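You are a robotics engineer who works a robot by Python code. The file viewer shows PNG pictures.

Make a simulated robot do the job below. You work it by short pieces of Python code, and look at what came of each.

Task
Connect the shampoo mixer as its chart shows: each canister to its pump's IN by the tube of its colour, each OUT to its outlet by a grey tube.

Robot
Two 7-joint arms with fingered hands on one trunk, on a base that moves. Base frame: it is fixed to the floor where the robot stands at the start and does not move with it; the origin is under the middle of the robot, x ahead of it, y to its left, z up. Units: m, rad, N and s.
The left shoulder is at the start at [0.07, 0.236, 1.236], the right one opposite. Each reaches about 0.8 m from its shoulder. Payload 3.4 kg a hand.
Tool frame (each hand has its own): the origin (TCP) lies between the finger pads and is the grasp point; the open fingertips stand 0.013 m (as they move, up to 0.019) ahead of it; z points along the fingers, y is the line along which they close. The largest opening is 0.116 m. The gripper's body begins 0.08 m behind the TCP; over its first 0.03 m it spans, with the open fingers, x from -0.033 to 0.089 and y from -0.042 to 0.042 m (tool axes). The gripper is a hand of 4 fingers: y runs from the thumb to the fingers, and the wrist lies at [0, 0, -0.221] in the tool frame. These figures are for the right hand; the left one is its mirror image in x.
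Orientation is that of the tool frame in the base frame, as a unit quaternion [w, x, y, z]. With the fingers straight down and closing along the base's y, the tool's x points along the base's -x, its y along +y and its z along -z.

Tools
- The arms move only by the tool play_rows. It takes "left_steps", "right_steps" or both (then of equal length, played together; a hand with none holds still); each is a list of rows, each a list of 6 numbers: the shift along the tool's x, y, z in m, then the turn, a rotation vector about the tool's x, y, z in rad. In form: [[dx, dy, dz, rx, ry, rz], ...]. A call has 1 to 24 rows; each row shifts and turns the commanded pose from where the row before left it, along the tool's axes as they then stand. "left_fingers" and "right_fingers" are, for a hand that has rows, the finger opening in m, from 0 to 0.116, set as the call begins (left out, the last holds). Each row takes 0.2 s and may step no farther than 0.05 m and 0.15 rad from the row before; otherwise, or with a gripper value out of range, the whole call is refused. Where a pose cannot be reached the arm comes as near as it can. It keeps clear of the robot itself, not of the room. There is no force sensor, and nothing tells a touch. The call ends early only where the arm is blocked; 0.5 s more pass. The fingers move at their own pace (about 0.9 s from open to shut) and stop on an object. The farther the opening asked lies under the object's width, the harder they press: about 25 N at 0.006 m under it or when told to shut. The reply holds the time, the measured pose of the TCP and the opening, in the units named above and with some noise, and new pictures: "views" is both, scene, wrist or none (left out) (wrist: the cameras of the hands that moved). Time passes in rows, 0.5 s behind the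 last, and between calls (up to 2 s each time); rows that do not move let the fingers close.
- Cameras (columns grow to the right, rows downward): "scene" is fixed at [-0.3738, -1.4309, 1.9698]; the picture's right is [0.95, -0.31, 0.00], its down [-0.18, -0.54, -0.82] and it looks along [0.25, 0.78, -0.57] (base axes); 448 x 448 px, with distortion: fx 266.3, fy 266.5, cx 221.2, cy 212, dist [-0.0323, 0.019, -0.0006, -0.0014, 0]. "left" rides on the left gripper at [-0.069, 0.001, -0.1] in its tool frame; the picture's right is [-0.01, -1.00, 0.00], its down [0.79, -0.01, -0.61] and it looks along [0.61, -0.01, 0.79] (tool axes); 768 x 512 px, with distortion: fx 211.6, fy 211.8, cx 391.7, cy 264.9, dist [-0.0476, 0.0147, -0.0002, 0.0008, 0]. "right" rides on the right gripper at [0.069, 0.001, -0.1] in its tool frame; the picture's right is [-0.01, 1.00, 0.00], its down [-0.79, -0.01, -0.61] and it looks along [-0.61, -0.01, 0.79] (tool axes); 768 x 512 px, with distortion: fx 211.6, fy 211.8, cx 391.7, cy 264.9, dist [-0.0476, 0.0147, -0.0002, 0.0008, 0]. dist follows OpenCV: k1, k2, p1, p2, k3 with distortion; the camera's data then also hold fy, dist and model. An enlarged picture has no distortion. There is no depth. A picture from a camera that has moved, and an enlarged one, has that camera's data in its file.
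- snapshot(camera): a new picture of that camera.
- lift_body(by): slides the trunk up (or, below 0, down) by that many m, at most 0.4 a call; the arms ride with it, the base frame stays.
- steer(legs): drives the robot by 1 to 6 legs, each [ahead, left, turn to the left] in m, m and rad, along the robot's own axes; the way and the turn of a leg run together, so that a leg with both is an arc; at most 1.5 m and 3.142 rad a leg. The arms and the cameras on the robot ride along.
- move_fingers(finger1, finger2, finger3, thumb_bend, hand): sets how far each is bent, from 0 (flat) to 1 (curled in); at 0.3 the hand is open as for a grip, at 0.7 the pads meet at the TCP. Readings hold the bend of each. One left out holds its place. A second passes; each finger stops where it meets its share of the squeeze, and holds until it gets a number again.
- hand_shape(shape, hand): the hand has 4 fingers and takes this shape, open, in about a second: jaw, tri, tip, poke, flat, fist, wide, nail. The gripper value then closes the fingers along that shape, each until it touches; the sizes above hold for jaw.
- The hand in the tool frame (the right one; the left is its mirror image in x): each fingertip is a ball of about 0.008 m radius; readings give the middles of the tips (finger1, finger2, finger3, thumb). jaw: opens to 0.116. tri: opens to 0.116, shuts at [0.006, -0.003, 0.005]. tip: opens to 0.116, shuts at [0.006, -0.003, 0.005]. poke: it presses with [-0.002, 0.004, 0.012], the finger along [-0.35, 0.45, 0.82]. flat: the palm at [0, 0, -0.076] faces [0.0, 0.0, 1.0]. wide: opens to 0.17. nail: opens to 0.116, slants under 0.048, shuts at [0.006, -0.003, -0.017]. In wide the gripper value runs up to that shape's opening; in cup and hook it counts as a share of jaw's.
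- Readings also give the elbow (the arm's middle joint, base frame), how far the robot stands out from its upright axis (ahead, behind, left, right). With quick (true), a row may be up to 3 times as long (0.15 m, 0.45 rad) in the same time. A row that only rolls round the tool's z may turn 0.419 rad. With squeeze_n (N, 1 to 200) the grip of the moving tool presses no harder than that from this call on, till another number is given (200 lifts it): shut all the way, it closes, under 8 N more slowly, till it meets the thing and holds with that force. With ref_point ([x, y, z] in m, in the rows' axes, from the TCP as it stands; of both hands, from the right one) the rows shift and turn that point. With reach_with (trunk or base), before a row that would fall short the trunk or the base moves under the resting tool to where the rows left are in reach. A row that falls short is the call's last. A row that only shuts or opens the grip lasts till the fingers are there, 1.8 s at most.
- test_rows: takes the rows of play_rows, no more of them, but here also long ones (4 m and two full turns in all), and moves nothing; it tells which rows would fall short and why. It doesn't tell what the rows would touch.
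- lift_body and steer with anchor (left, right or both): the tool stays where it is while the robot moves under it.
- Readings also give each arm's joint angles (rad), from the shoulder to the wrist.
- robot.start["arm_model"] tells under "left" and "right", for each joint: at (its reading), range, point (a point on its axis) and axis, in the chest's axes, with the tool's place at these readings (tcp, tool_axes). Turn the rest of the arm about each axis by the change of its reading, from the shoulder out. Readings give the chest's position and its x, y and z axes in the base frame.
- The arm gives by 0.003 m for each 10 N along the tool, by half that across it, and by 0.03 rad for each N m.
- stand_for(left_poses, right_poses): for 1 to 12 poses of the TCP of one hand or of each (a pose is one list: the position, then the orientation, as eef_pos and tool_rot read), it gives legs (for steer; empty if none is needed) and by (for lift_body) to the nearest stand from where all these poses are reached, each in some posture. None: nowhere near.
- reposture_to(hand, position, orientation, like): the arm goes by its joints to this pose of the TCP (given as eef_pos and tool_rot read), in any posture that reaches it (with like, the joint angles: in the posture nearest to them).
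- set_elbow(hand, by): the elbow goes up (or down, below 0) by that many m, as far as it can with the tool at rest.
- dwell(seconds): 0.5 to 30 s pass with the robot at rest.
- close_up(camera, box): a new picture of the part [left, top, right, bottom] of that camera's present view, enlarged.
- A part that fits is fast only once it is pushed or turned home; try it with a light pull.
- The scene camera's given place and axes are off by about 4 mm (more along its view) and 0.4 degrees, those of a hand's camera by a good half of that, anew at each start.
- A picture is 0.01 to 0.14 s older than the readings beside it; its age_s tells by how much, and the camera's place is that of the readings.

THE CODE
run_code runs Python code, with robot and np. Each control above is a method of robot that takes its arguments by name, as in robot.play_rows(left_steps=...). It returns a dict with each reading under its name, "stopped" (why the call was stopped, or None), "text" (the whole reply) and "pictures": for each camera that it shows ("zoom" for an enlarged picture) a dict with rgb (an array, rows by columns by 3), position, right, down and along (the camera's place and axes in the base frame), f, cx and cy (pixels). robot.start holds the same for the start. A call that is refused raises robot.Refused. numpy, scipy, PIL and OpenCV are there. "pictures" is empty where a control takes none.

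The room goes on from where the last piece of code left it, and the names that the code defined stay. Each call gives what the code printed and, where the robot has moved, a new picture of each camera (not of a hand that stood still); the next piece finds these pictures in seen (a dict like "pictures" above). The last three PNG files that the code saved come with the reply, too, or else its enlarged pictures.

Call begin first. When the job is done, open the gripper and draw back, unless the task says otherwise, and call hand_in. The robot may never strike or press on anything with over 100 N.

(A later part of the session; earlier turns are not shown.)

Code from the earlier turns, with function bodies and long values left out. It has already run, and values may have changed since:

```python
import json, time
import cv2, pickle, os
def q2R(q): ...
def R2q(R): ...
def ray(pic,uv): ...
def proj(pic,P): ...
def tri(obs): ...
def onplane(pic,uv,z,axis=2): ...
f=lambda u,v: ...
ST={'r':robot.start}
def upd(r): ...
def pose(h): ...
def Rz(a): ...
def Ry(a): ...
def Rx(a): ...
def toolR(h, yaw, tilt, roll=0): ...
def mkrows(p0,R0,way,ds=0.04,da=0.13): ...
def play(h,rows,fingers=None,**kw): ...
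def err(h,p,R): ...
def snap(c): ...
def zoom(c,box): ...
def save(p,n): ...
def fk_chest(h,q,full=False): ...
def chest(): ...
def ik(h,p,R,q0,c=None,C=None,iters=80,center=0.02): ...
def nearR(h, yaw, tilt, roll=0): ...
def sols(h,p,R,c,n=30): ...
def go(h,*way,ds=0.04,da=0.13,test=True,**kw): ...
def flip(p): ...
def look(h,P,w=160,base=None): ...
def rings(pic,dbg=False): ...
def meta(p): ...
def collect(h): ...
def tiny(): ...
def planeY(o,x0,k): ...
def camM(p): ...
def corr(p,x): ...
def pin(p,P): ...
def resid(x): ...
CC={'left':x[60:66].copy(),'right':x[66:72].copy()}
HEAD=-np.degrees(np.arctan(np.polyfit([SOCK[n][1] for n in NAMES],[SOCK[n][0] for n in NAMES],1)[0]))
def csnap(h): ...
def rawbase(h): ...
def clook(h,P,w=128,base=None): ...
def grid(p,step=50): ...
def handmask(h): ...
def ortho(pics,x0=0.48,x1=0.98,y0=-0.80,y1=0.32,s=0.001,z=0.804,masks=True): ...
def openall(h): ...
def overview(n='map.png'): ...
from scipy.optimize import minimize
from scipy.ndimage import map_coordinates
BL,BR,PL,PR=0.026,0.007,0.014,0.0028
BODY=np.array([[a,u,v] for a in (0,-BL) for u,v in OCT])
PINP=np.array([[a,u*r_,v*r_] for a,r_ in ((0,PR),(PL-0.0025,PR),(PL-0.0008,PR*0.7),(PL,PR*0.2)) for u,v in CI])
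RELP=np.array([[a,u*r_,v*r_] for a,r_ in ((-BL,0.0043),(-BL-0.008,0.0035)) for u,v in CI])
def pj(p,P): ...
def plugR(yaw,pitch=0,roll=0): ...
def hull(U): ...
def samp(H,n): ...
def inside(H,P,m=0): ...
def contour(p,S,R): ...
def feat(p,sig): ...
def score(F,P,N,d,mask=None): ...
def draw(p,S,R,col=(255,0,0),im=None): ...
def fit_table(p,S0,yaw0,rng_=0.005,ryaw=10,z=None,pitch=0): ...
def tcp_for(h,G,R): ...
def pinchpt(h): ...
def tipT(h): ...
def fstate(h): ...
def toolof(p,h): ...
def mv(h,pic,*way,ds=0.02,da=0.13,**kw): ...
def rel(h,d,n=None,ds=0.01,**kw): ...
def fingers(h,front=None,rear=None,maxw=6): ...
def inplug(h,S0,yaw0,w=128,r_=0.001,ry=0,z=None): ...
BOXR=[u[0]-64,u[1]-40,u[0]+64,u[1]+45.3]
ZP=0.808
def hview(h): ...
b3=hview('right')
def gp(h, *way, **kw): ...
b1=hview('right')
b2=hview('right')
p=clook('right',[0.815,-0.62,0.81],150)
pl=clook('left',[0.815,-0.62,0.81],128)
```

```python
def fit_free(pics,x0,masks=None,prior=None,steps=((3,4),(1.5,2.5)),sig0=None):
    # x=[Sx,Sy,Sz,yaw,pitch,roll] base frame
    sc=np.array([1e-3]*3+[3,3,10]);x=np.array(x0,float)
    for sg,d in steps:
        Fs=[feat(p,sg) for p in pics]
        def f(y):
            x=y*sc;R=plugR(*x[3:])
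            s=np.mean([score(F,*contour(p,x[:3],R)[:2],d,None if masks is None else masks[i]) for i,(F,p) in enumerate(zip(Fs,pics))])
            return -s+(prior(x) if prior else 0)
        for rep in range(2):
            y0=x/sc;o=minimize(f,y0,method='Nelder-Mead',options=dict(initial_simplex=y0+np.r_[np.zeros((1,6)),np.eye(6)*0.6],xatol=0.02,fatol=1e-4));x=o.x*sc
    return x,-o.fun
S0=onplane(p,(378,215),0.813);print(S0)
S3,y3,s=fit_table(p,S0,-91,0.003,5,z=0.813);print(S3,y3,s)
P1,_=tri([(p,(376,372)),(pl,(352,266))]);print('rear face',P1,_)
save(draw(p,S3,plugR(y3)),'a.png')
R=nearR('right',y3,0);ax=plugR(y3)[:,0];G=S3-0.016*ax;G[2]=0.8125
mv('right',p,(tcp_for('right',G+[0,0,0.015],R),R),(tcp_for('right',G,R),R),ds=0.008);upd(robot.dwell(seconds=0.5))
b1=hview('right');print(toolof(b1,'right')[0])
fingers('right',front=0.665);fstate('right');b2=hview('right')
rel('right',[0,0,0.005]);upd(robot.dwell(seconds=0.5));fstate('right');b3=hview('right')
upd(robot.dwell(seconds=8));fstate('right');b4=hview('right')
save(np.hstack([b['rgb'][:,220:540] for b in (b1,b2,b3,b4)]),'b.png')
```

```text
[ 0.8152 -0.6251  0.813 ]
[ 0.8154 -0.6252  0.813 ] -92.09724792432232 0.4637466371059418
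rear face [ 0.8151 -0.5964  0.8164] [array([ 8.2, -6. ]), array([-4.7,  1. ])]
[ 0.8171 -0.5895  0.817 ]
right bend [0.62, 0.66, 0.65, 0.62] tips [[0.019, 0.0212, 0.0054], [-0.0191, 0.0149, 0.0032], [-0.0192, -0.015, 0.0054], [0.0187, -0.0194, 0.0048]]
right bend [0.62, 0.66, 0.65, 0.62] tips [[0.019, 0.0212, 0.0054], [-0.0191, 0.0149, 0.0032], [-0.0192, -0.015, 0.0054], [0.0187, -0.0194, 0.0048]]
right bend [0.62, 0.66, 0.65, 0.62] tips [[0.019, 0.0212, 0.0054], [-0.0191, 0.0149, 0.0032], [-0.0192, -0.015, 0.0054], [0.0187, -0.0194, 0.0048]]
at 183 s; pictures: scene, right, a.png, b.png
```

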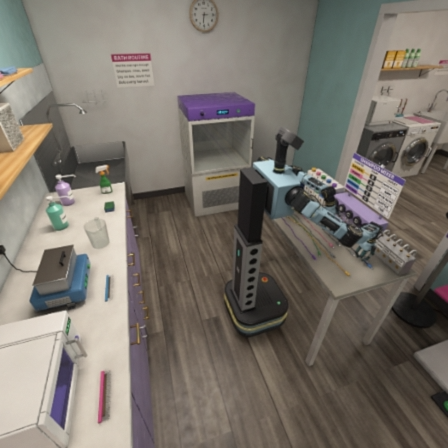

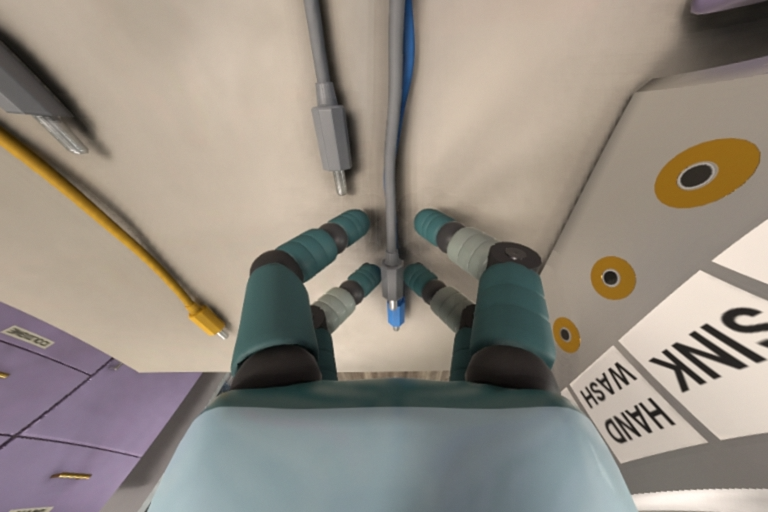

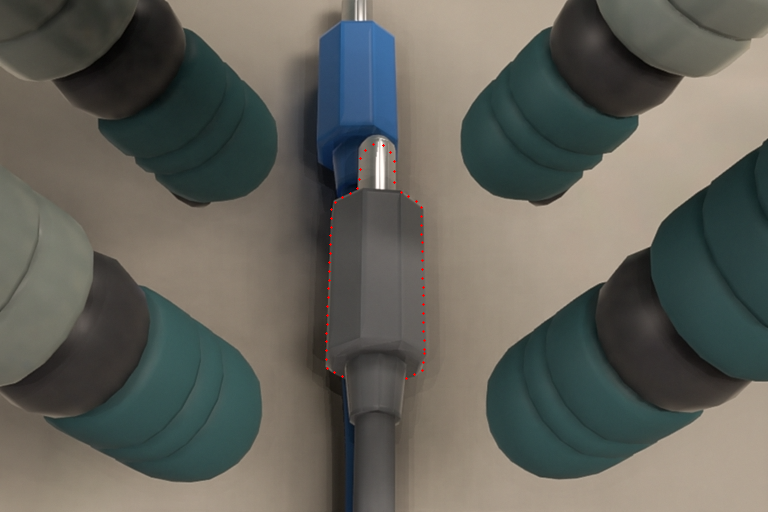

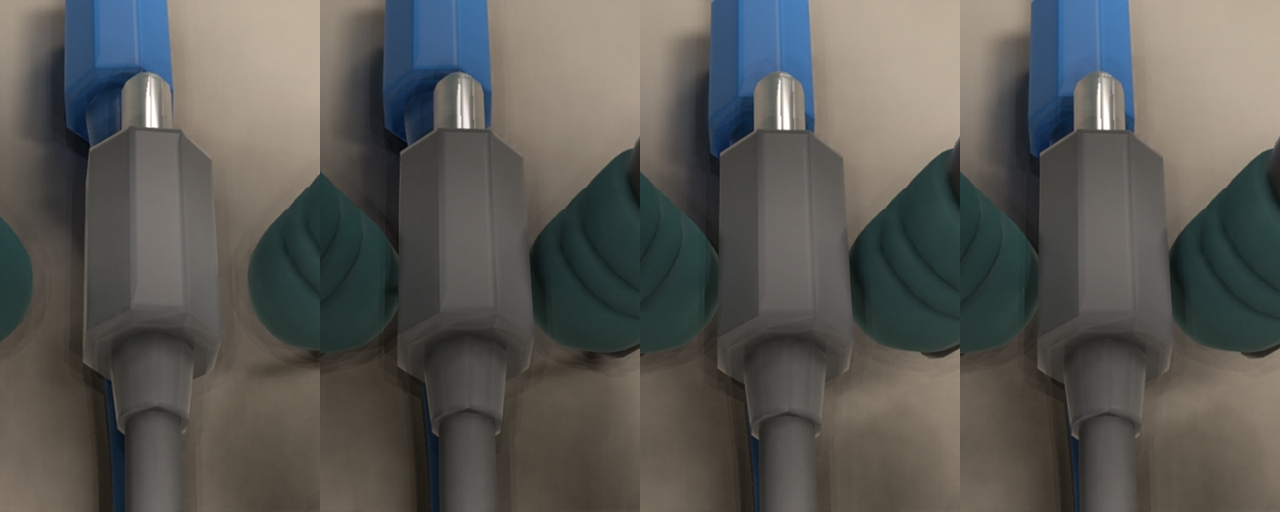

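```python
ims=[]
def gap(h):
    t=np.array(ST['r'][h+'_fingertips']);return t[1,1]-t[2,1]
for G,yw in [([0.818,-0.615,0.828],-91),([0.83,-0.64,0.828],-60),([0.845,-0.655,0.83],-30),([0.86,-0.6405,0.846],HEAD)]:
    gp('right',(G,yw,0),ds=0.008,da=0.06);upd(robot.dwell(seconds=0.5));fstate('right');ims.append(hview('right'))
    if gap('right')<0.027: print('LOST');break
save(np.hstack([b['rgb'][:,220:540] for b in ims]),'a.png')
pl=clook('left',pinchpt('right'),128);save(pl,'b.png')
```

```text
right bend [0.62, 0.66, 0.65, 0.62] tips [[0.019, 0.0212, 0.0054], [-0.0191, 0.0149, 0.0032], [-0.0192, -0.015, 0.0054], [0.0187, -0.0194, 0.0048]]
right bend [0.62, 0.65, 0.68, 0.62] tips [[0.019, 0.0212, 0.0054], [-0.0194, 0.016, 0.0041], [-0.0185, -0.0115, 0.003], [0.0187, -0.0194, 0.0048]]
right bend [0.62, 0.65, 0.68, 0.62] tips [[0.019, 0.0212, 0.0054], [-0.0194, 0.016, 0.0041], [-0.0185, -0.0115, 0.003], [0.0187, -0.0194, 0.0048]]
right bend [0.62, 0.65, 0.68, 0.62] tips [[0.019, 0.0212, 0.0054], [-0.0192, 0.0158, 0.0029], [-0.0185, -0.0115, 0.003], [0.0187, -0.0194, 0.0048]]
at 193 s; pictures: scene, right, a.png, b.png
```

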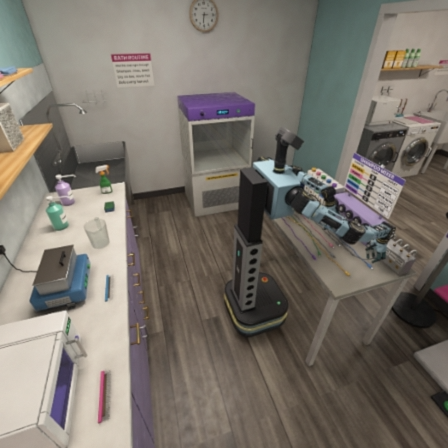

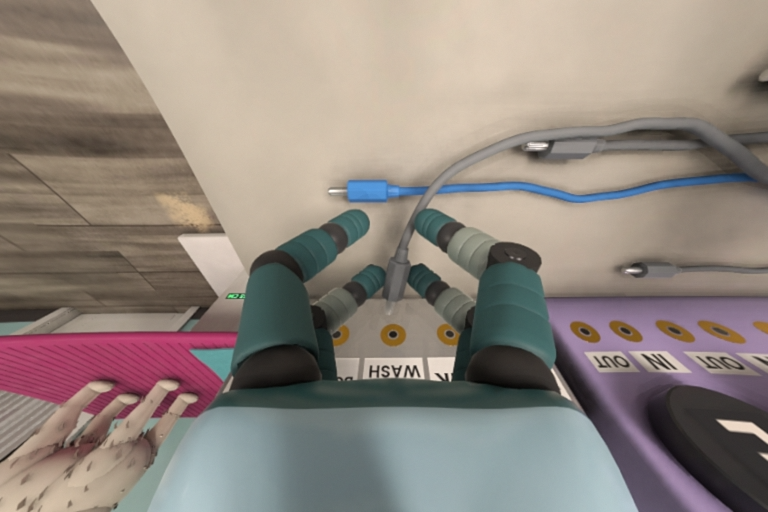

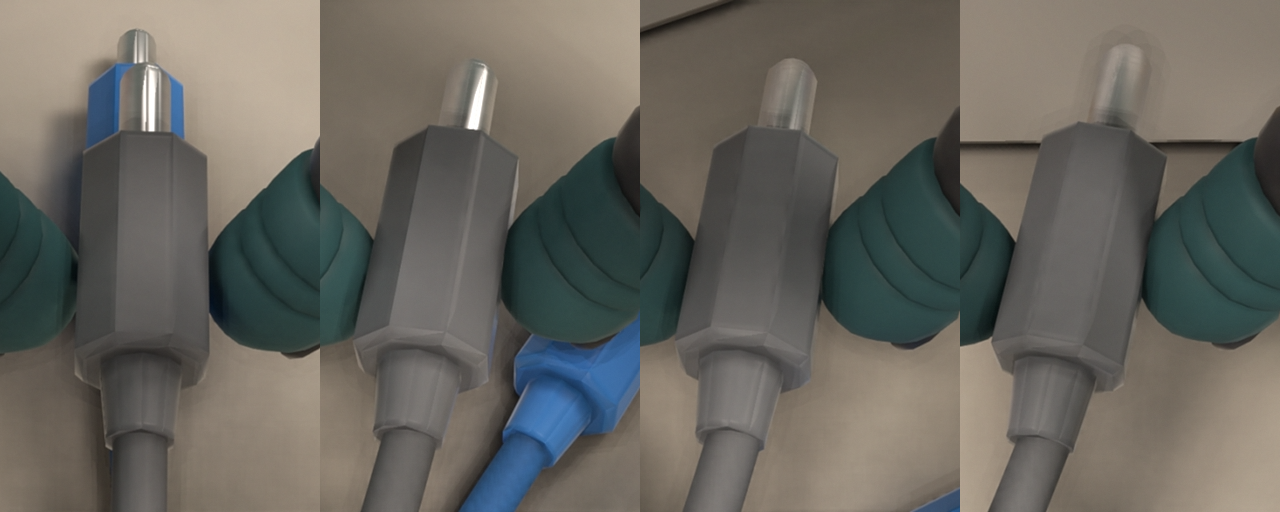

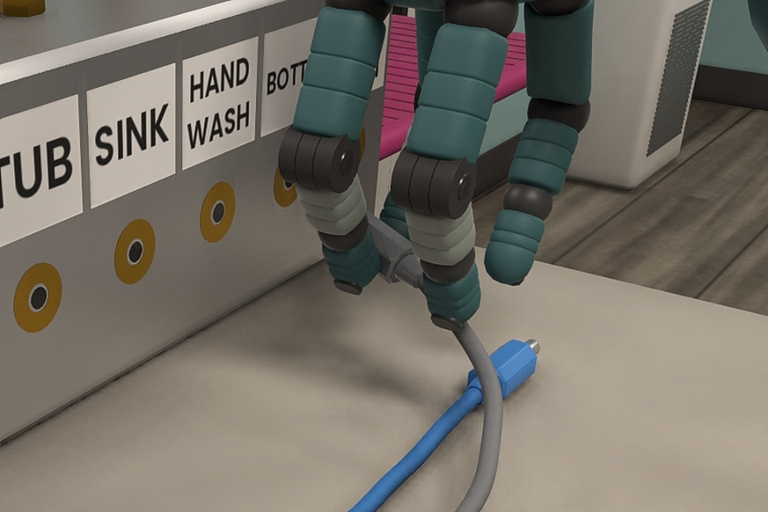

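```python
def fmask(p,dil=4):
    hsv=cv2.cvtColor(cv2.GaussianBlur(p['rgb'],(0,0),1.5),cv2.COLOR_RGB2HSV)
    m=((hsv[...,0]>=76)&(hsv[...,0]<=99)&(hsv[...,1]>50)).astype(np.uint8)
    m=cv2.morphologyEx(m,cv2.MORPH_OPEN,np.ones((5,5),np.uint8))
    m=cv2.dilate(m,np.ones((2*dil+1,2*dil+1),np.uint8));return cv2.GaussianBlur((1-m).astype(np.float32),(0,0),1.0)
FN=np.array([[0,np.cos(a),np.sin(a)] for a in np.radians(45+45*np.arange(8))])   # face k lies between vertex k and k+1
def edges(p,S,R):
    V=S+BODY@R.T;U=pj(p,V);cam=R.T@(p['position']-S)
    vis=[(FN[k]@cam-BR)>0 for k in range(8)];vf=cam[0]>0;vr=cam[0]<-BL
    Hb=hull(U);Hp=hull(pj(p,S+PINP@R.T));Hr=hull(pj(p,S+RELP@R.T))
    Ps=[];Ns=[];Ws=[]
    def seg(a,b,n,w):
        t=(np.arange(n)+.5)/n;e=b-a;L=np.linalg.norm(e)+1e-9
        Ps.append(a+t[:,None]*e);Ns.append(np.tile([e[1]/L,-e[0]/L],(n,1)));Ws.append(np.full(n,w))
    for k in range(8):
        a,b=vis[k-1],vis[k]
        if a!=b: seg(U[k],U[8+k],24,1.0)
        elif a: seg(U[k],U[8+k],10,0.8)
        k2=(k+1)%8
        if vis[k] or vf: seg(U[k],U[k2],8,1.2)
        if vis[k] or vr: seg(U[8+k],U[8+k2],8,1.0)
    P=np.vstack(Ps);N=np.vstack(Ns);W=np.concatenate(Ws)
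    k=np.ones(len(P),bool)
    if vr: k&=~inside(Hr,P)
    if vf: k&=~inside(Hp,P)
    Pp,Np_=samp(Hp,50);kp=np.ones(50,bool) if vf else ~inside(Hb,Pp)
    return np.r_[P[k],Pp[kp]],np.r_[N[k],Np_[kp]],np.r_[W[k],np.full(kp.sum(),1.0)]
def escore(F,P,N,W,d,mask):
    a=P+N*d;b=P-N*d
    A=np.stack([map_coordinates(F[...,k],[a[:,1],a[:,0]],order=1,mode='nearest')-map_coordinates(F[...,k],[b[:,1],b[:,0]],order=1,mode='nearest') for k in range(4)],1)
    s=np.sqrt(np.minimum(np.linalg.norm(A,axis=1),0.35));w=W*map_coordinates(mask,[P[:,1],P[:,0]],order=1,mode='constant')
    return (s*w).sum()/(w.sum()+1e-6)
def edraw(p,x,col=(255,0,0),im=None):
    im=p['rgb'].copy() if im is None else im
    for u in edges(p,x[:3],plugR(*x[3:]))[0]: cv2.circle(im,(int(round(u[0])),int(round(u[1]))),1,col,-1)
    return im
def efit(pics,x0s,prior=None,keep=3):
    sc=np.array([1e-3]*3+[3,3,10]);masks=[fmask(p) for p in pics]
    def mk(sg,d):
        Fs=[feat(p,sg) for p in pics]
        def f(y):
            x=y*sc;R=plugR(*x[3:])
            return -np.mean([escore(F,*edges(p,x[:3],R),d,m) for F,p,m in zip(Fs,pics,masks)])+(prior(x) if prior else 0)
        return f
    f0=mk(3.5,5);ys=sorted([np.array(x,float)/sc for x in x0s],key=f0)[:keep*2]
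    def nm(f,y,st,n): 
        o=minimize(f,y,method='Nelder-Mead',options=dict(initial_simplex=y+np.r_[np.zeros((1,6)),np.eye(6)*st],xatol=0.03,fatol=2e-4,maxfev=n));return o.fun,o.x
    rs=sorted([nm(f0,y,0.8,250) for y in ys],key=lambda t:t[0])[:keep]
    f1=mk(1.3,2);rs=sorted([nm(f1,y,0.5,400) for s,y in rs],key=lambda t:t[0])
    s,y=nm(f1,rs[0][1],0.3,400);return y*sc,-s
def inhand(h,p=None,extra=(),x0=None,back=0.016):
    p=p or hview(h);pt,Rt=toolof(p,h);t=np.array(ST['r'][h+'_fingertips']);Gt=(t[1]+t[2])/2;Gt[0]=tipT(h)[0];Gt[2]=0.0045;G=pt+Rt@Gt
    fw=Rt[:,0]*(1 if h=='left' else -1);yaw=np.degrees(np.arctan2(fw[1],fw[0]))
    def prior(x):
        d=plugR(*x[3:5]).T@(G-x[:3]);return 0.004*(d[2]/0.002)**2+0.001*(d[1]/0.002)**2
    x0s=[] if x0 is None else [x0]
    if x0 is None:
        for dy in (-15,-8,0,8,15):
            for pi in (-15,-7,0,7,15,23):
                for bk in (back-0.004,back-0.002,back,back+0.002,back+0.004):
                    for dl in (-0.001,0,0.001):
                        for ro in (-12,10):
                            R=plugR(yaw+dy,pi);x0s.append(np.r_[G+R@[bk,dl,0],yaw+dy,pi,ro])
    x,s=efit([p]+list(extra),x0s,prior);R=plugR(*x[3:5]);d=R.T@(G-x[:3])
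    print('plug yaw %.1f (hand %.1f) pitch %.1f roll %.0f | pinch back %.1f side %.1f up %.1f mm | tip'%(x[3],yaw,x[4],x[5],-d[0]*1e3,d[1]*1e3,d[2]*1e3),x[:3]+PL*R[:,0],'score %.3f'%s)
    return x,p
t0=time.time();x,p=inhand('right');print(time.time()-t0);save(edraw(p,x),'a.png')
go('left',([0.79,-0.42,0.90],nearR('left',-72,22)))
pl=clook('left',pinchpt('right'),128);save(edraw(pl,x),'b.png')
```

```text
plug yaw -13.6 (hand -0.9) pitch 20.8 roll 6 | pinch back 15.4 side -2.0 up 0.2 mm | tip [ 0.8877 -0.644   0.8564] score 0.332
10.447039127349854
at 194 s; pictures: scene, left, a.png, b.png
```

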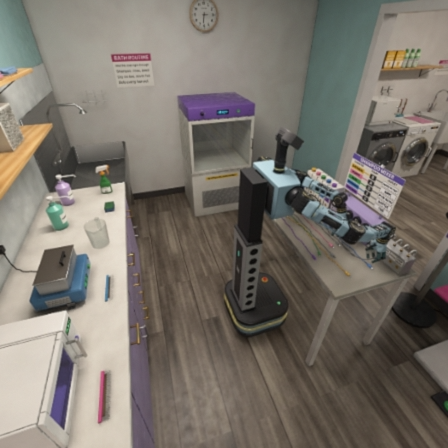

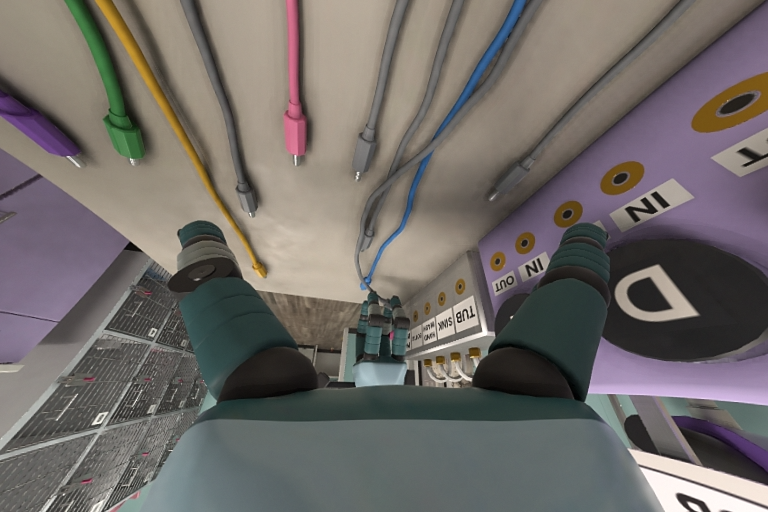

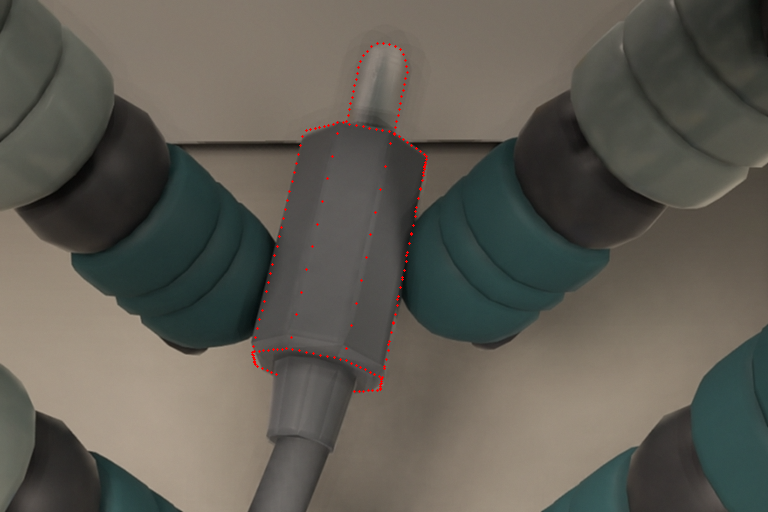

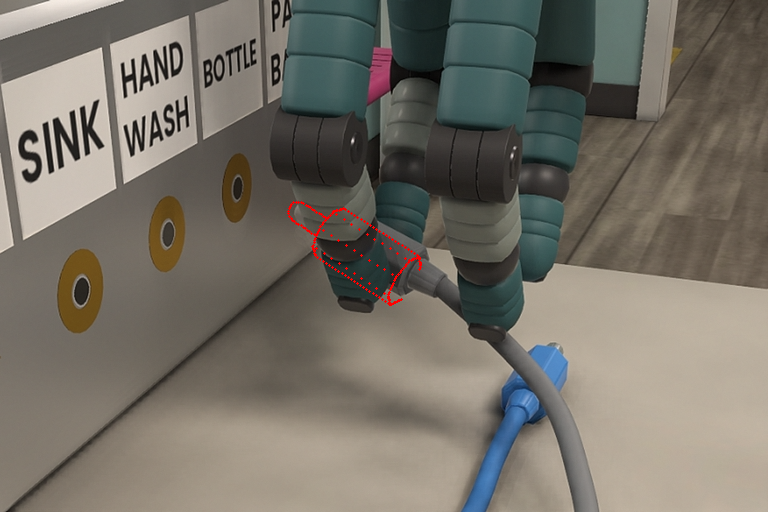

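```python
fingers('right',rear=0.5)
gp('right',([0.868,-0.6405,0.850],HEAD,20),([0.868,-0.6405,0.850],HEAD,40),ds=0.008,da=0.07);upd(robot.dwell(seconds=0.5));fstate('right')
b1=hview('right');s1=clook('left',pinchpt('right'),128)
w1=clook('right',pinchpt('right')+[-0.015,0,-0.01],200)
save(w1,'a.png');save(s1,'b.png')
```

```text
right bend [0.5, 0.66, 0.66, 0.5] tips [[0.0185, 0.0364, 0.0051], [-0.0185, 0.0135, 0.0049], [-0.0194, -0.0143, 0.005], [0.0193, -0.0368, 0.0046]]
at 199 s; pictures: scene, right, a.png, b.png
```

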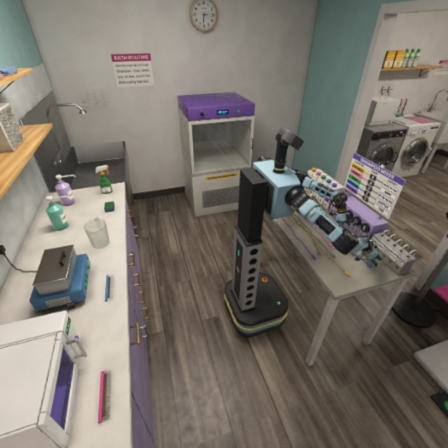

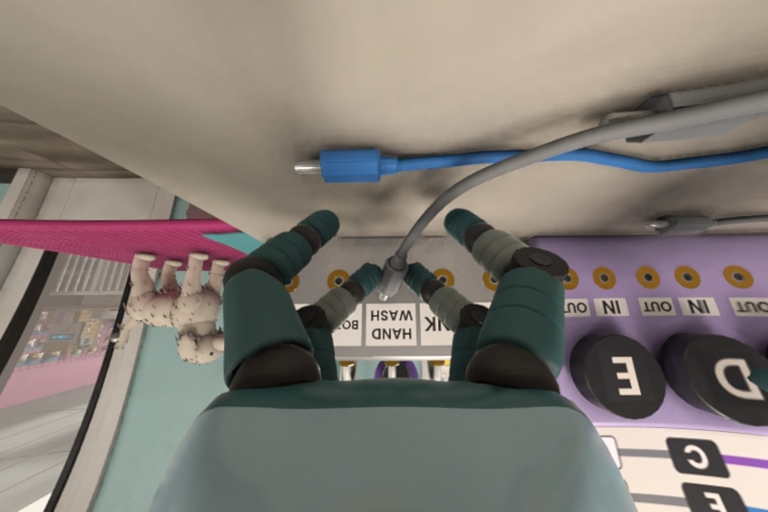

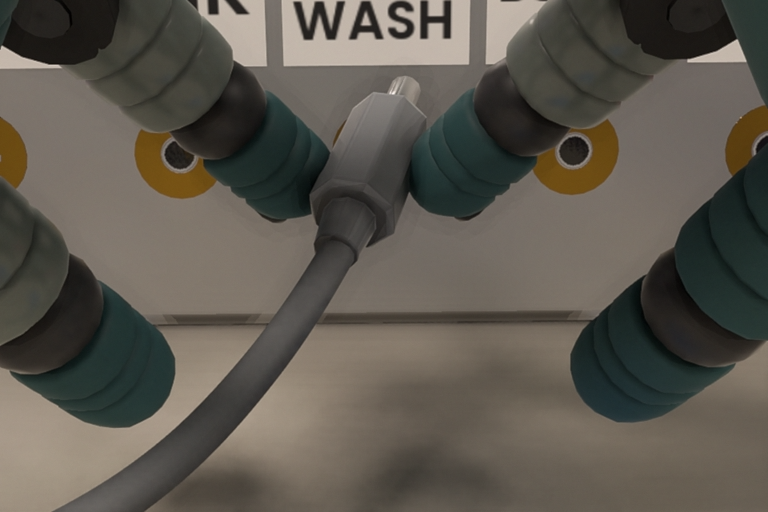

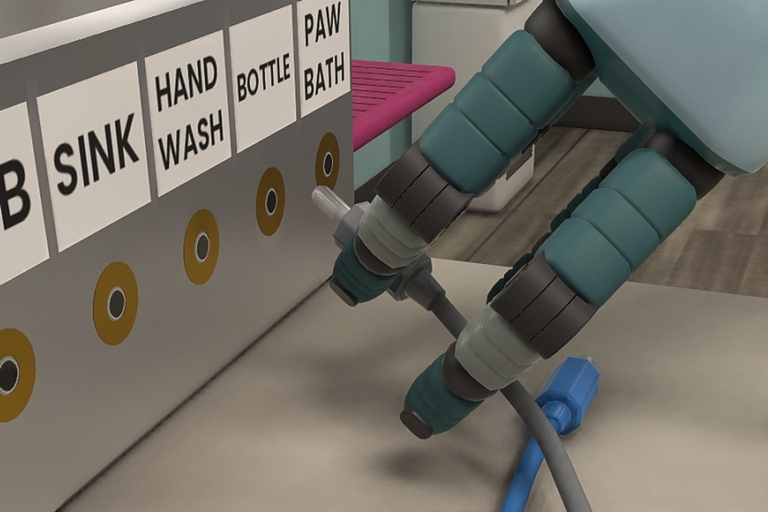

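```python
ims=[]
for b in (0.65,0.70):
    fingers('right',rear=b);fstate('right')
    ims.append(clook('right',pinchpt('right')+[-0.015,0,-0.01],200)['rgb'][:,184:584]);ims.append(clook('left',pinchpt('right'),128)['rgb'][:,250:600])
save(np.hstack(ims),'a.png')
```

```text
right bend [0.64, 0.66, 0.66, 0.66] tips [[0.0191, 0.0173, 0.0045], [-0.0196, 0.0128, 0.0061], [-0.0194, -0.0143, 0.005], [0.0191, -0.0162, 0.005]]
right bend [0.69, 0.66, 0.66, 0.69] tips [[0.0193, 0.0088, 0.0059], [-0.0191, 0.0135, 0.0038], [-0.0187, -0.0132, 0.004], [0.019, -0.0091, 0.0033]]
at 204 s; pictures: scene, right, a.png
```

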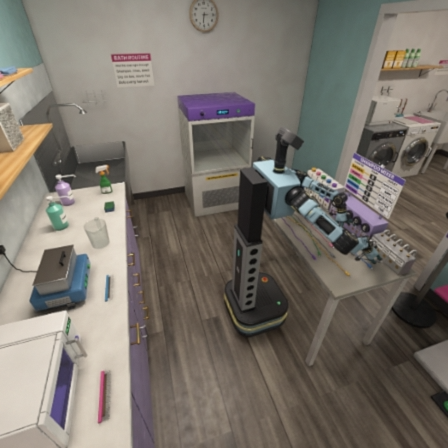

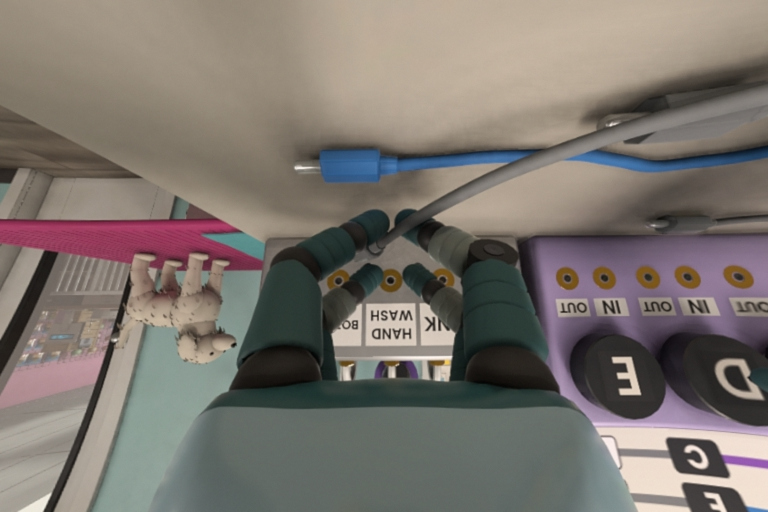

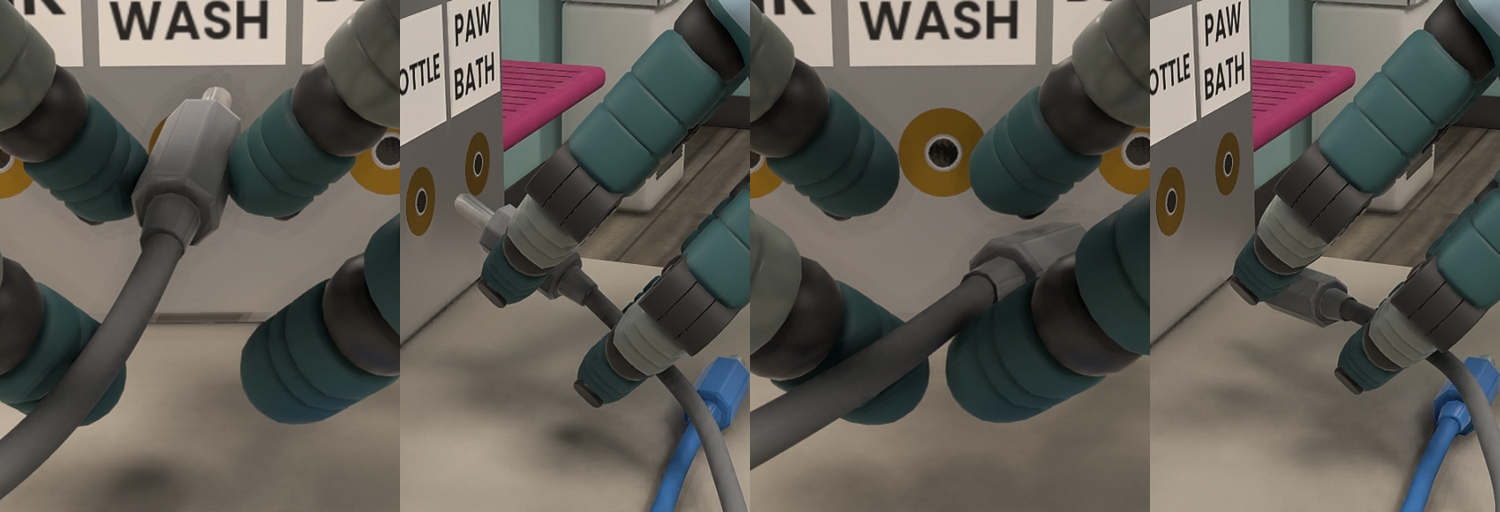

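```python
gp('right',([0.868,-0.63,0.838],HEAD,20),([0.872,-0.62,0.8215],-15,10),ds=0.005,da=0.06)
fingers('right',front=0.58,rear=0.6)
rel('right',[0,0,0.05]);
gp('right',([0.82,-0.62,0.90],-45,0),ds=0.02)
p=clook('right',[0.84,-0.62,0.81],300);save(grid(p),'a.png')
```

```text
at 212 s; pictures: scene, right, a.png
```

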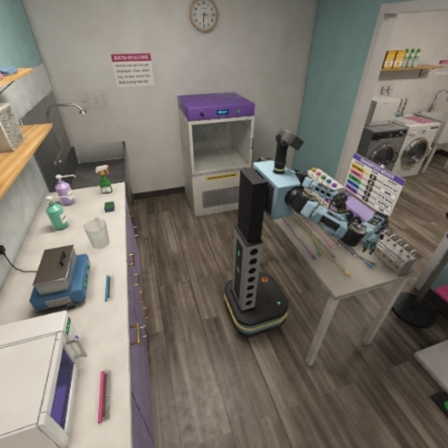

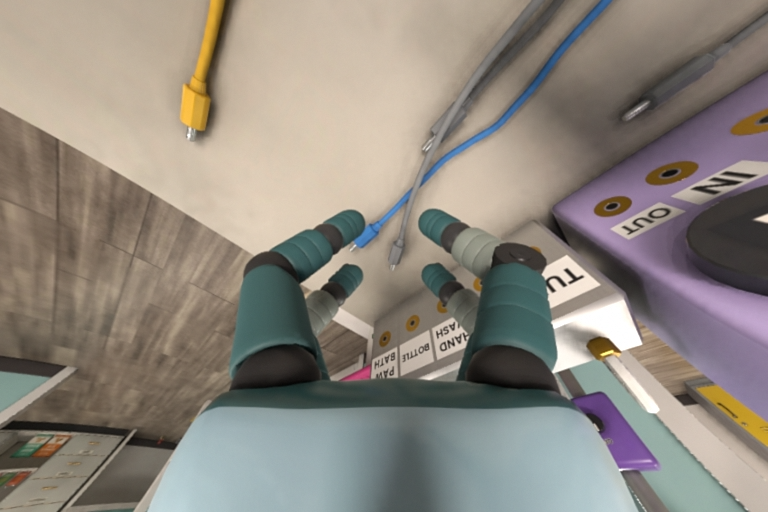

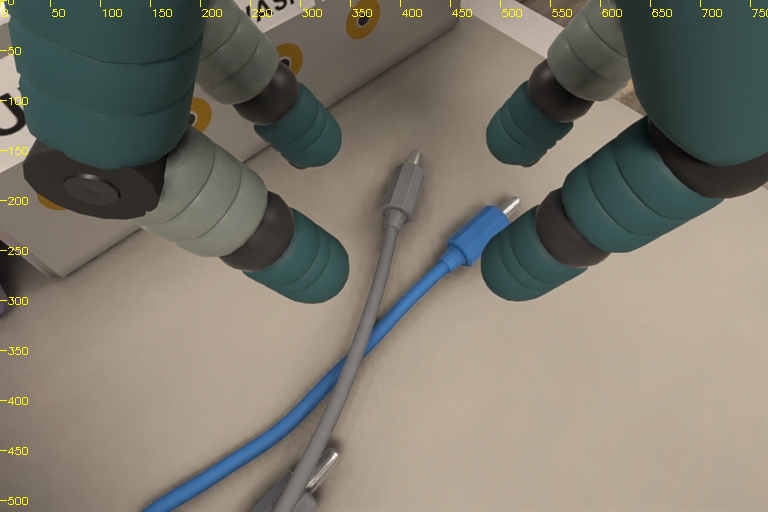

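```python
go('left',([0.74,-0.15,0.98],nearR('left',-30,10)))
gp('right',([0.66,-0.64,0.90],-86,0),([0.645,-0.66,0.86],-86,0),ds=0.03)
r=upd(robot.hand_shape(shape='nail',hand='right'))
r=play('right',[[0]*6]*6,fingers=0.026);upd(robot.dwell(seconds=1.0));fstate('right');print(r['right_gripper_width'])
p=clook('right',[0.645,-0.665,ZP],150)
S3,y3,s=fit_table(p,[0.646,-0.679],-86,0.004,5);print(S3,y3,s);save(draw(p,S3,plugR(y3)),'a.png')
```

```text
right bend [0.66, 0.66, 0.66, 0.48] tips [[0.0189, 0.0209, -0.0178], [-0.0195, 0.0211, -0.0167], [-0.0197, -0.0211, -0.0169], [0.019, -0.0205, -0.0171]]
0.0253
[ 0.65   -0.6748  0.808 ] -83.19352518346425 0.6913419365882874
at 221 s; pictures: scene, right, left, a.png
```

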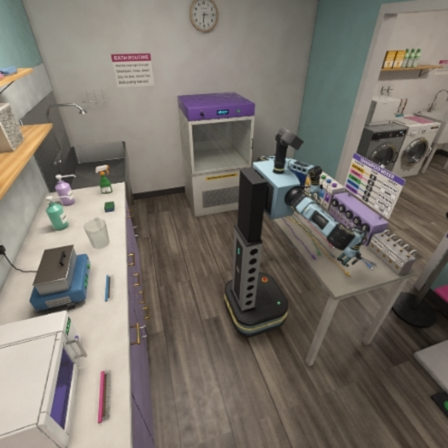

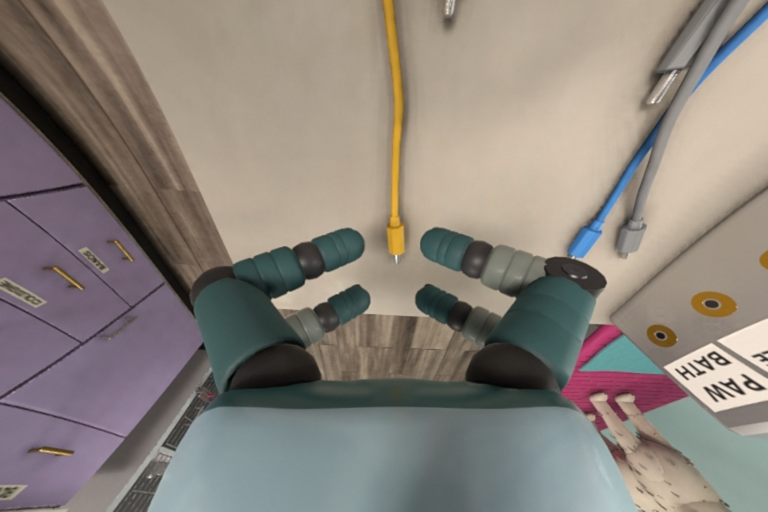

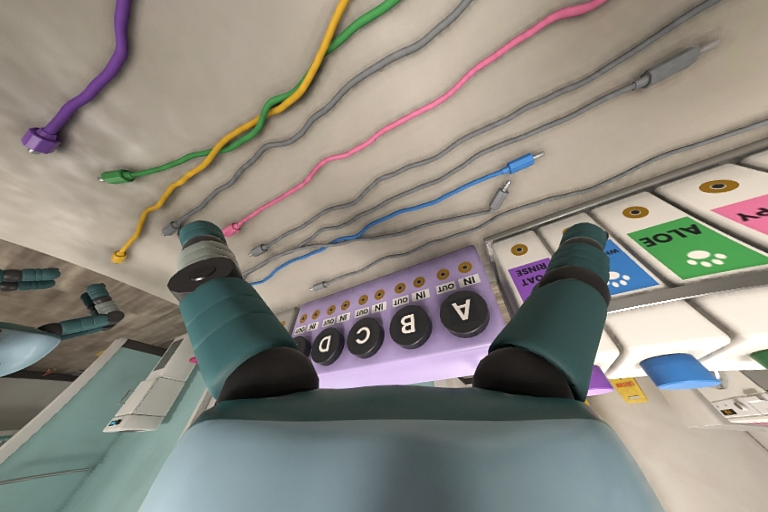

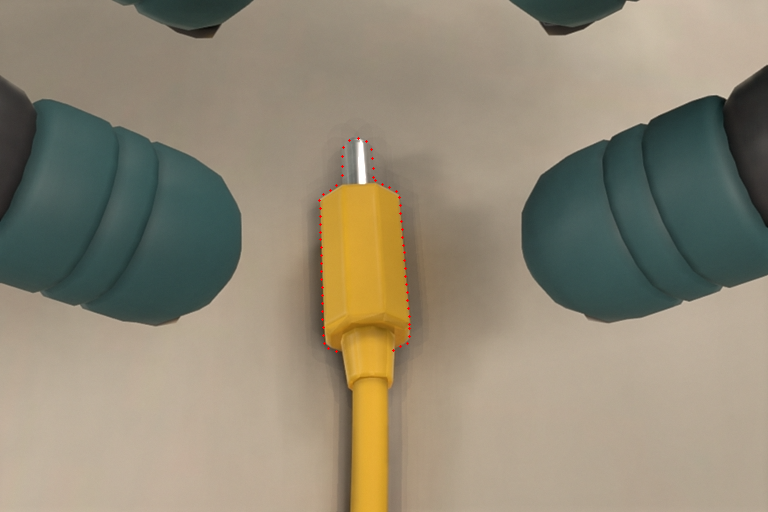

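```python
r=upd(robot.hand_shape(shape='jaw',hand='right'))
r=play('right',[[0]*6]*6,fingers=0.028);upd(robot.dwell(seconds=1.5));fstate('right');print(ST['r']['right_gripper_width'])
R=nearR('right',y3,0);ax=plugR(y3)[:,0];G=S3-0.014*ax;G[2]=0.83
go('right',(tcp_for('right',G,R),R),ds=0.01);upd(robot.dwell(seconds=0.5))
p=clook('right',S3-0.013*ax,128);S3,y3,s=fit_table(p,S3,y3,0.002,5);print(S3,y3,s)
R=nearR('right',y3,0);ax=plugR(y3)[:,0];G=S3-0.014*ax;G[2]=0.8085
mv('right',p,(tcp_for('right',G,R),R),ds=0.005);upd(robot.dwell(seconds=0.5));fstate('right')
def wview(h): return flip(corr(zoom(h,[388.76-96,246-64,388.76+96,246+64]),CC[h]))
b1=wview('right');print(toolof(b1,'right')[0])
r=play('right',[[0]*6]*3,fingers=0.0,squeeze_n=10);upd(robot.dwell(seconds=1.0));fstate('right');b2=wview('right');print(toolof(b2,'right')[0])
rel('right',[0,0,0.008],ds=0.004);upd(robot.dwell(seconds=0.5));fstate('right');b3=wview('right')
upd(robot.dwell(seconds=5));fstate('right');b4=wview('right')
save(np.hstack([b['rgb'][:,220:540] for b in (b1,b2,b3,b4)]),'a.png')
```

```text
right bend [0.61, 0.6, 0.61, 0.6] tips [[0.0185, 0.0214, 0.0038], [-0.0195, 0.0221, 0.0036], [-0.0188, -0.0206, 0.0054], [0.0192, -0.0222, 0.0046]]
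0.0279
[ 0.6504 -0.6746  0.808 ] -82.91081055809028 0.6731598377227783
right bend [0.61, 0.6, 0.61, 0.6] tips [[0.0185, 0.0214, 0.0038], [-0.0195, 0.0221, 0.0036], [-0.0192, -0.0215, 0.0053], [0.0192, -0.0222, 0.0046]]
[ 0.6471 -0.6415  0.8136]
right bend [0.68, 0.67, 0.67, 0.7] tips [[0.0191, 0.0112, 0.0058], [-0.0186, 0.0125, 0.0036], [-0.0184, -0.012, 0.0036], [0.0178, -0.0049, 0.0046]]
[ 0.6477 -0.6411  0.8147]
right bend [0.68, 0.67, 0.67, 0.7] tips [[0.0191, 0.0112, 0.0058], [-0.0186, 0.0125, 0.0036], [-0.0184, -0.012, 0.0036], [0.0185, -0.0061, 0.005]]
right bend [0.68, 0.67, 0.67, 0.7] tips [[0.0191, 0.0112, 0.0058], [-0.0186, 0.0125, 0.0036], [-0.0184, -0.012, 0.0036], [0.0185, -0.0061, 0.005]]
at 239 s; pictures: scene, right, a.png
```

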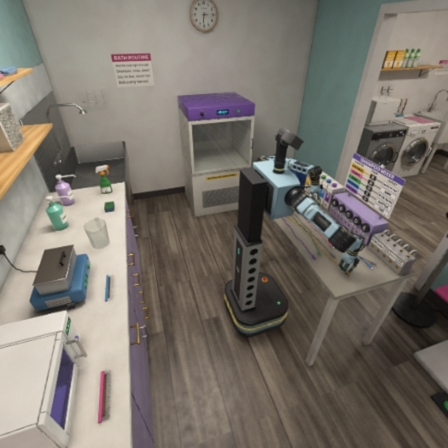

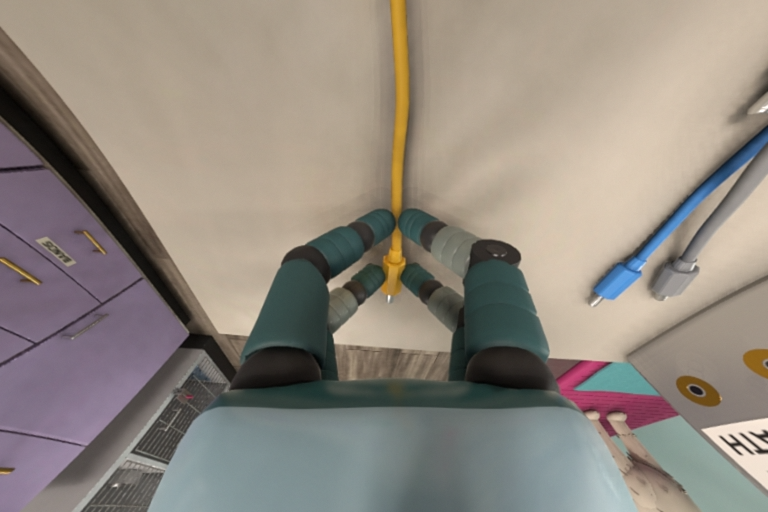

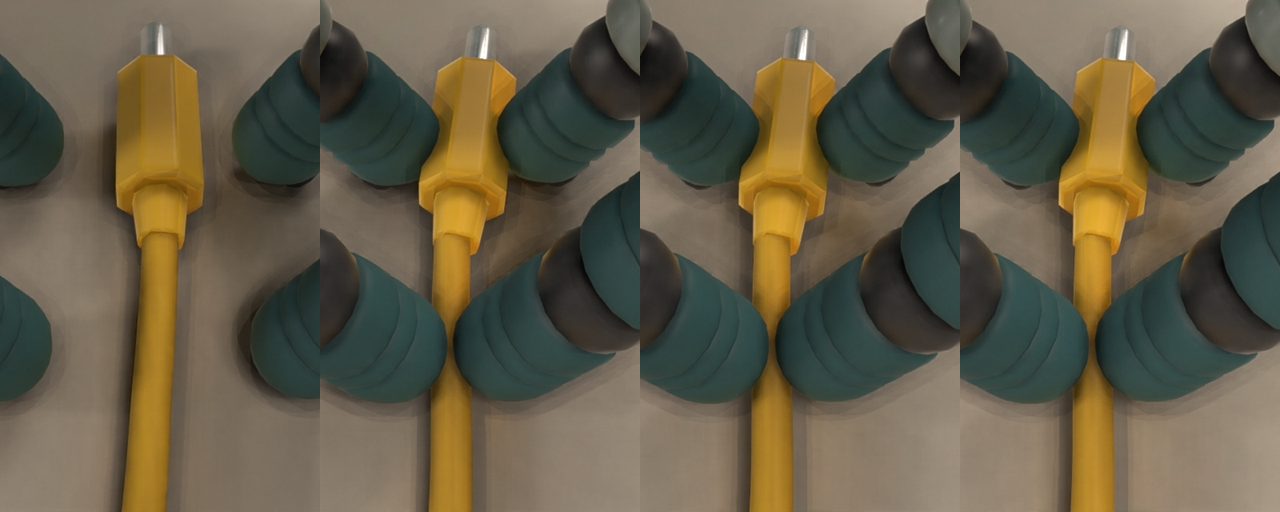

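```python
ims=[]
for G,yw in [([0.645,-0.665,0.825],-83),([0.655,-0.675,0.825],-45),([0.675,-0.68,0.83],-10),([0.675,-0.68,0.846],0)]:
    gp('right',(G,yw,0),ds=0.008,da=0.06);upd(robot.dwell(seconds=0.5));fstate('right');ims.append(wview('right'))
    if gap('right')<0.02: print('LOST');break
upd(robot.dwell(seconds=8));fstate('right');ims.append(wview('right'))
x,p=inhand('right',back=0.014);save(edraw(p,x),'b.png')
save(np.hstack([b['rgb'][:,240:520] for b in ims]),'a.png')
```

```text
right bend [0.68, 0.67, 0.67, 0.7] tips [[0.0191, 0.0112, 0.0058], [-0.0186, 0.0125, 0.0036], [-0.0184, -0.012, 0.0036], [0.0185, -0.0061, 0.005]]
right bend [0.68, 0.67, 0.67, 0.7] tips [[0.0191, 0.0112, 0.0058], [-0.0186, 0.0125, 0.0036], [-0.0184, -0.012, 0.0036], [0.0185, -0.0061, 0.005]]
right bend [0.68, 0.67, 0.67, 0.7] tips [[0.0191, 0.0112, 0.0058], [-0.0186, 0.0125, 0.0036], [-0.0184, -0.012, 0.0036], [0.0187, -0.0062, 0.0052]]
right bend [0.68, 0.67, 0.67, 0.7] tips [[0.0191, 0.0112, 0.0058], [-0.0186, 0.0125, 0.0036], [-0.0184, -0.012, 0.0036], [0.0187, -0.0062, 0.0052]]
right bend [0.68, 0.67, 0.67, 0.7] tips [[0.0191, 0.0112, 0.0058], [-0.0186, 0.0125, 0.0036], [-0.0184, -0.012, 0.0036], [0.0187, -0.0062, 0.0052]]
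plug yaw -3.1 (hand 0.3) pitch -19.4 roll 7 | pinch back 12.9 side -0.8 up -1.1 mm | tip [ 0.7008 -0.6812  0.836 ] score 0.486
at 257 s; pictures: scene, right, b.png, a.png
```

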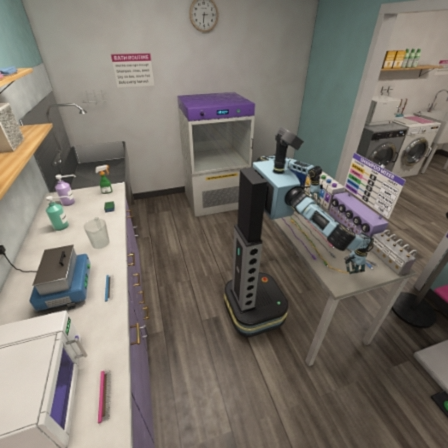

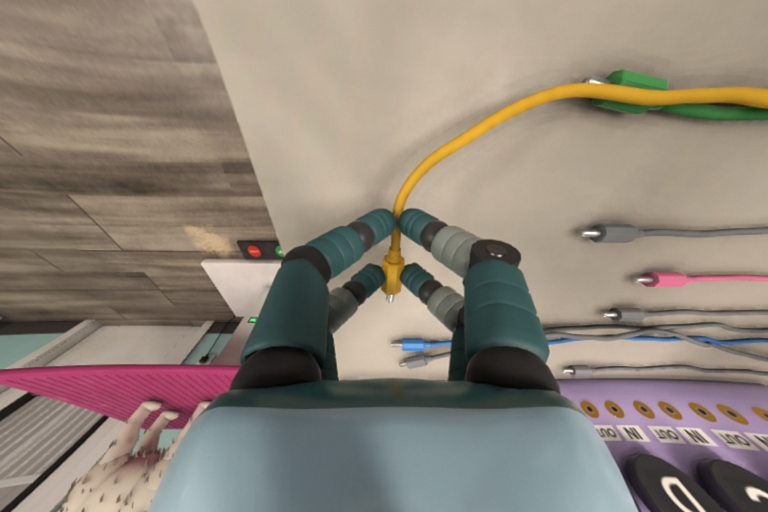

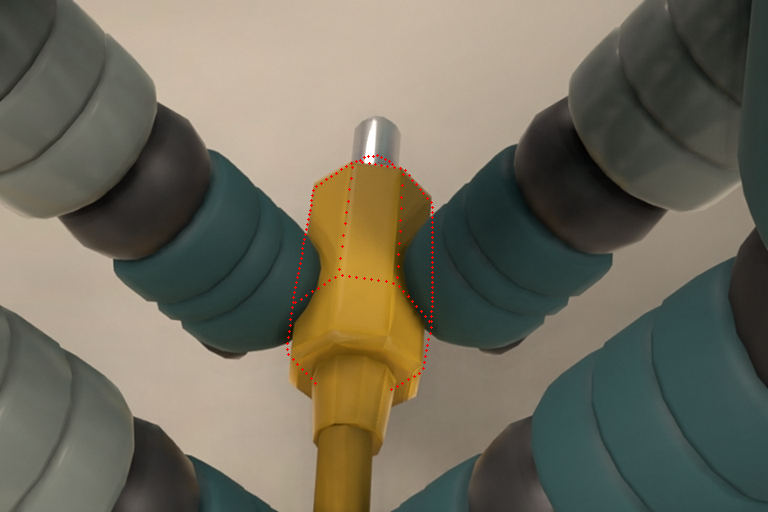

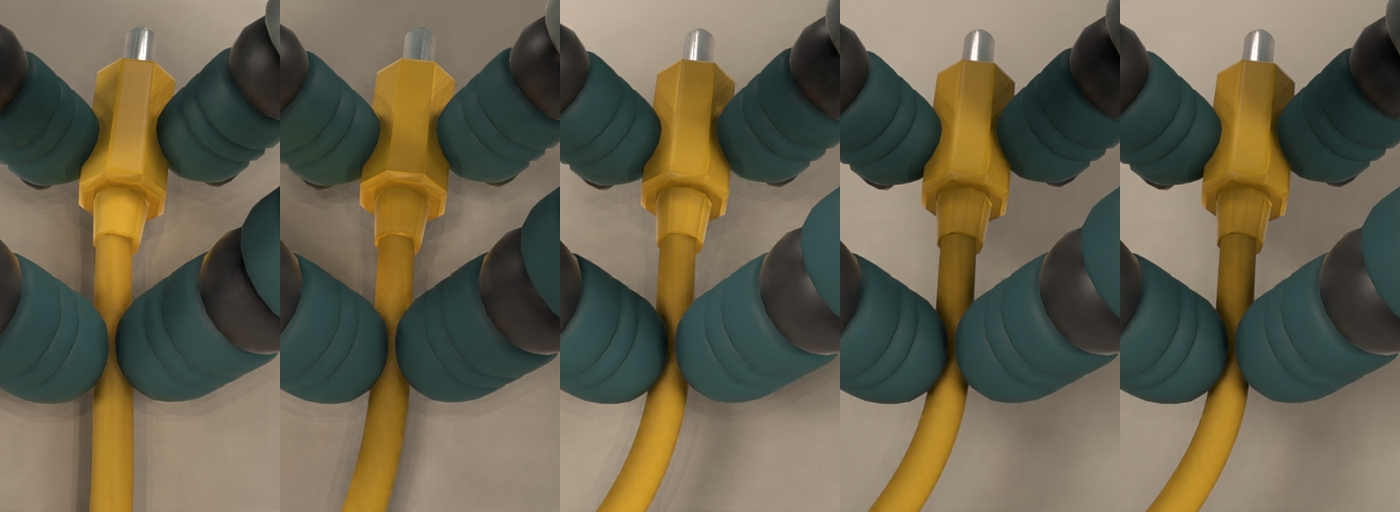

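```python
gp('right',([0.65,-0.66,0.875],-45,0),([0.56,-0.63,0.875],-70,0),([0.535,-0.62,0.83],-70,0),([0.535,-0.62,0.812],-70,0),ds=0.012,da=0.07)
upd(robot.dwell(seconds=0.5));fstate('right');print(ST['r']['right_joint angles'])
save(ortho([csnap('right'),csnap('left')],x0=0.46,x1=0.8,y0=-0.8,y1=0.1),'a.png')
```

```text
right bend [0.68, 0.72, 0.71, 0.7] tips [[0.0188, 0.0115, 0.0063], [-0.019, 0.005, 0.0027], [-0.0192, -0.0072, 0.0034], [0.0182, -0.0058, 0.0059]]
[0.572, 1.726, -1.477, 2.351, 0.935, -0.878, 0.525]
at 265 s; pictures: scene, right, a.png
```

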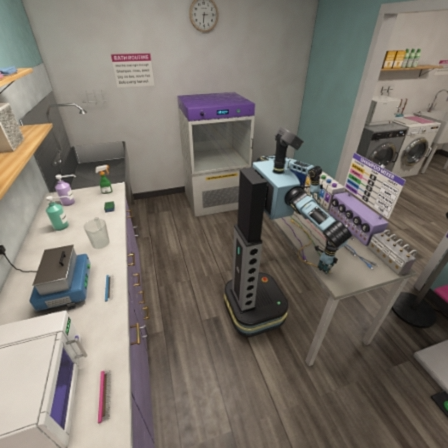

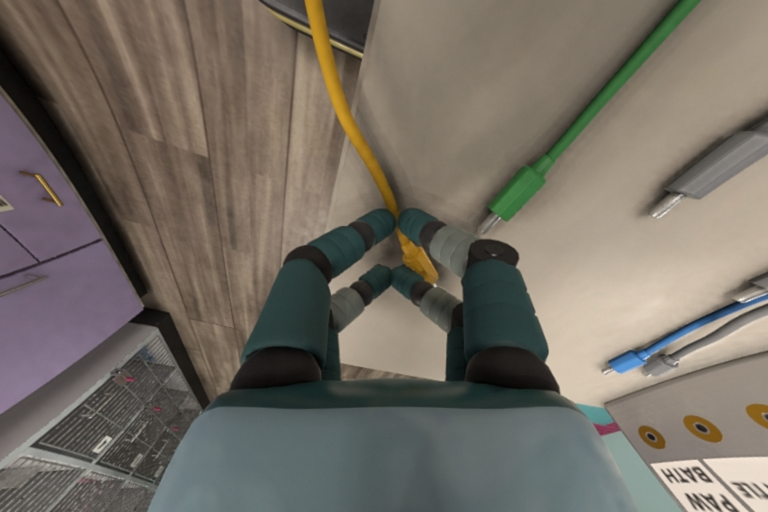

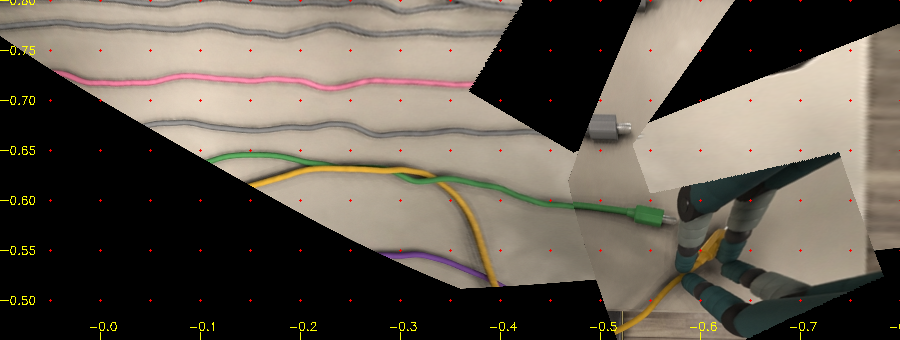

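```python
go('left',([0.62,-0.15,1.0],nearR('left',-30,-10)))
pl=csnap('left');save(ortho([pl],x0=0.38,x1=0.85,y0=-0.8,y1=0.3),'a.png')
save(wview('right'),'b.png')
```

```text
at 266 s; pictures: scene, left, a.png, b.png
```

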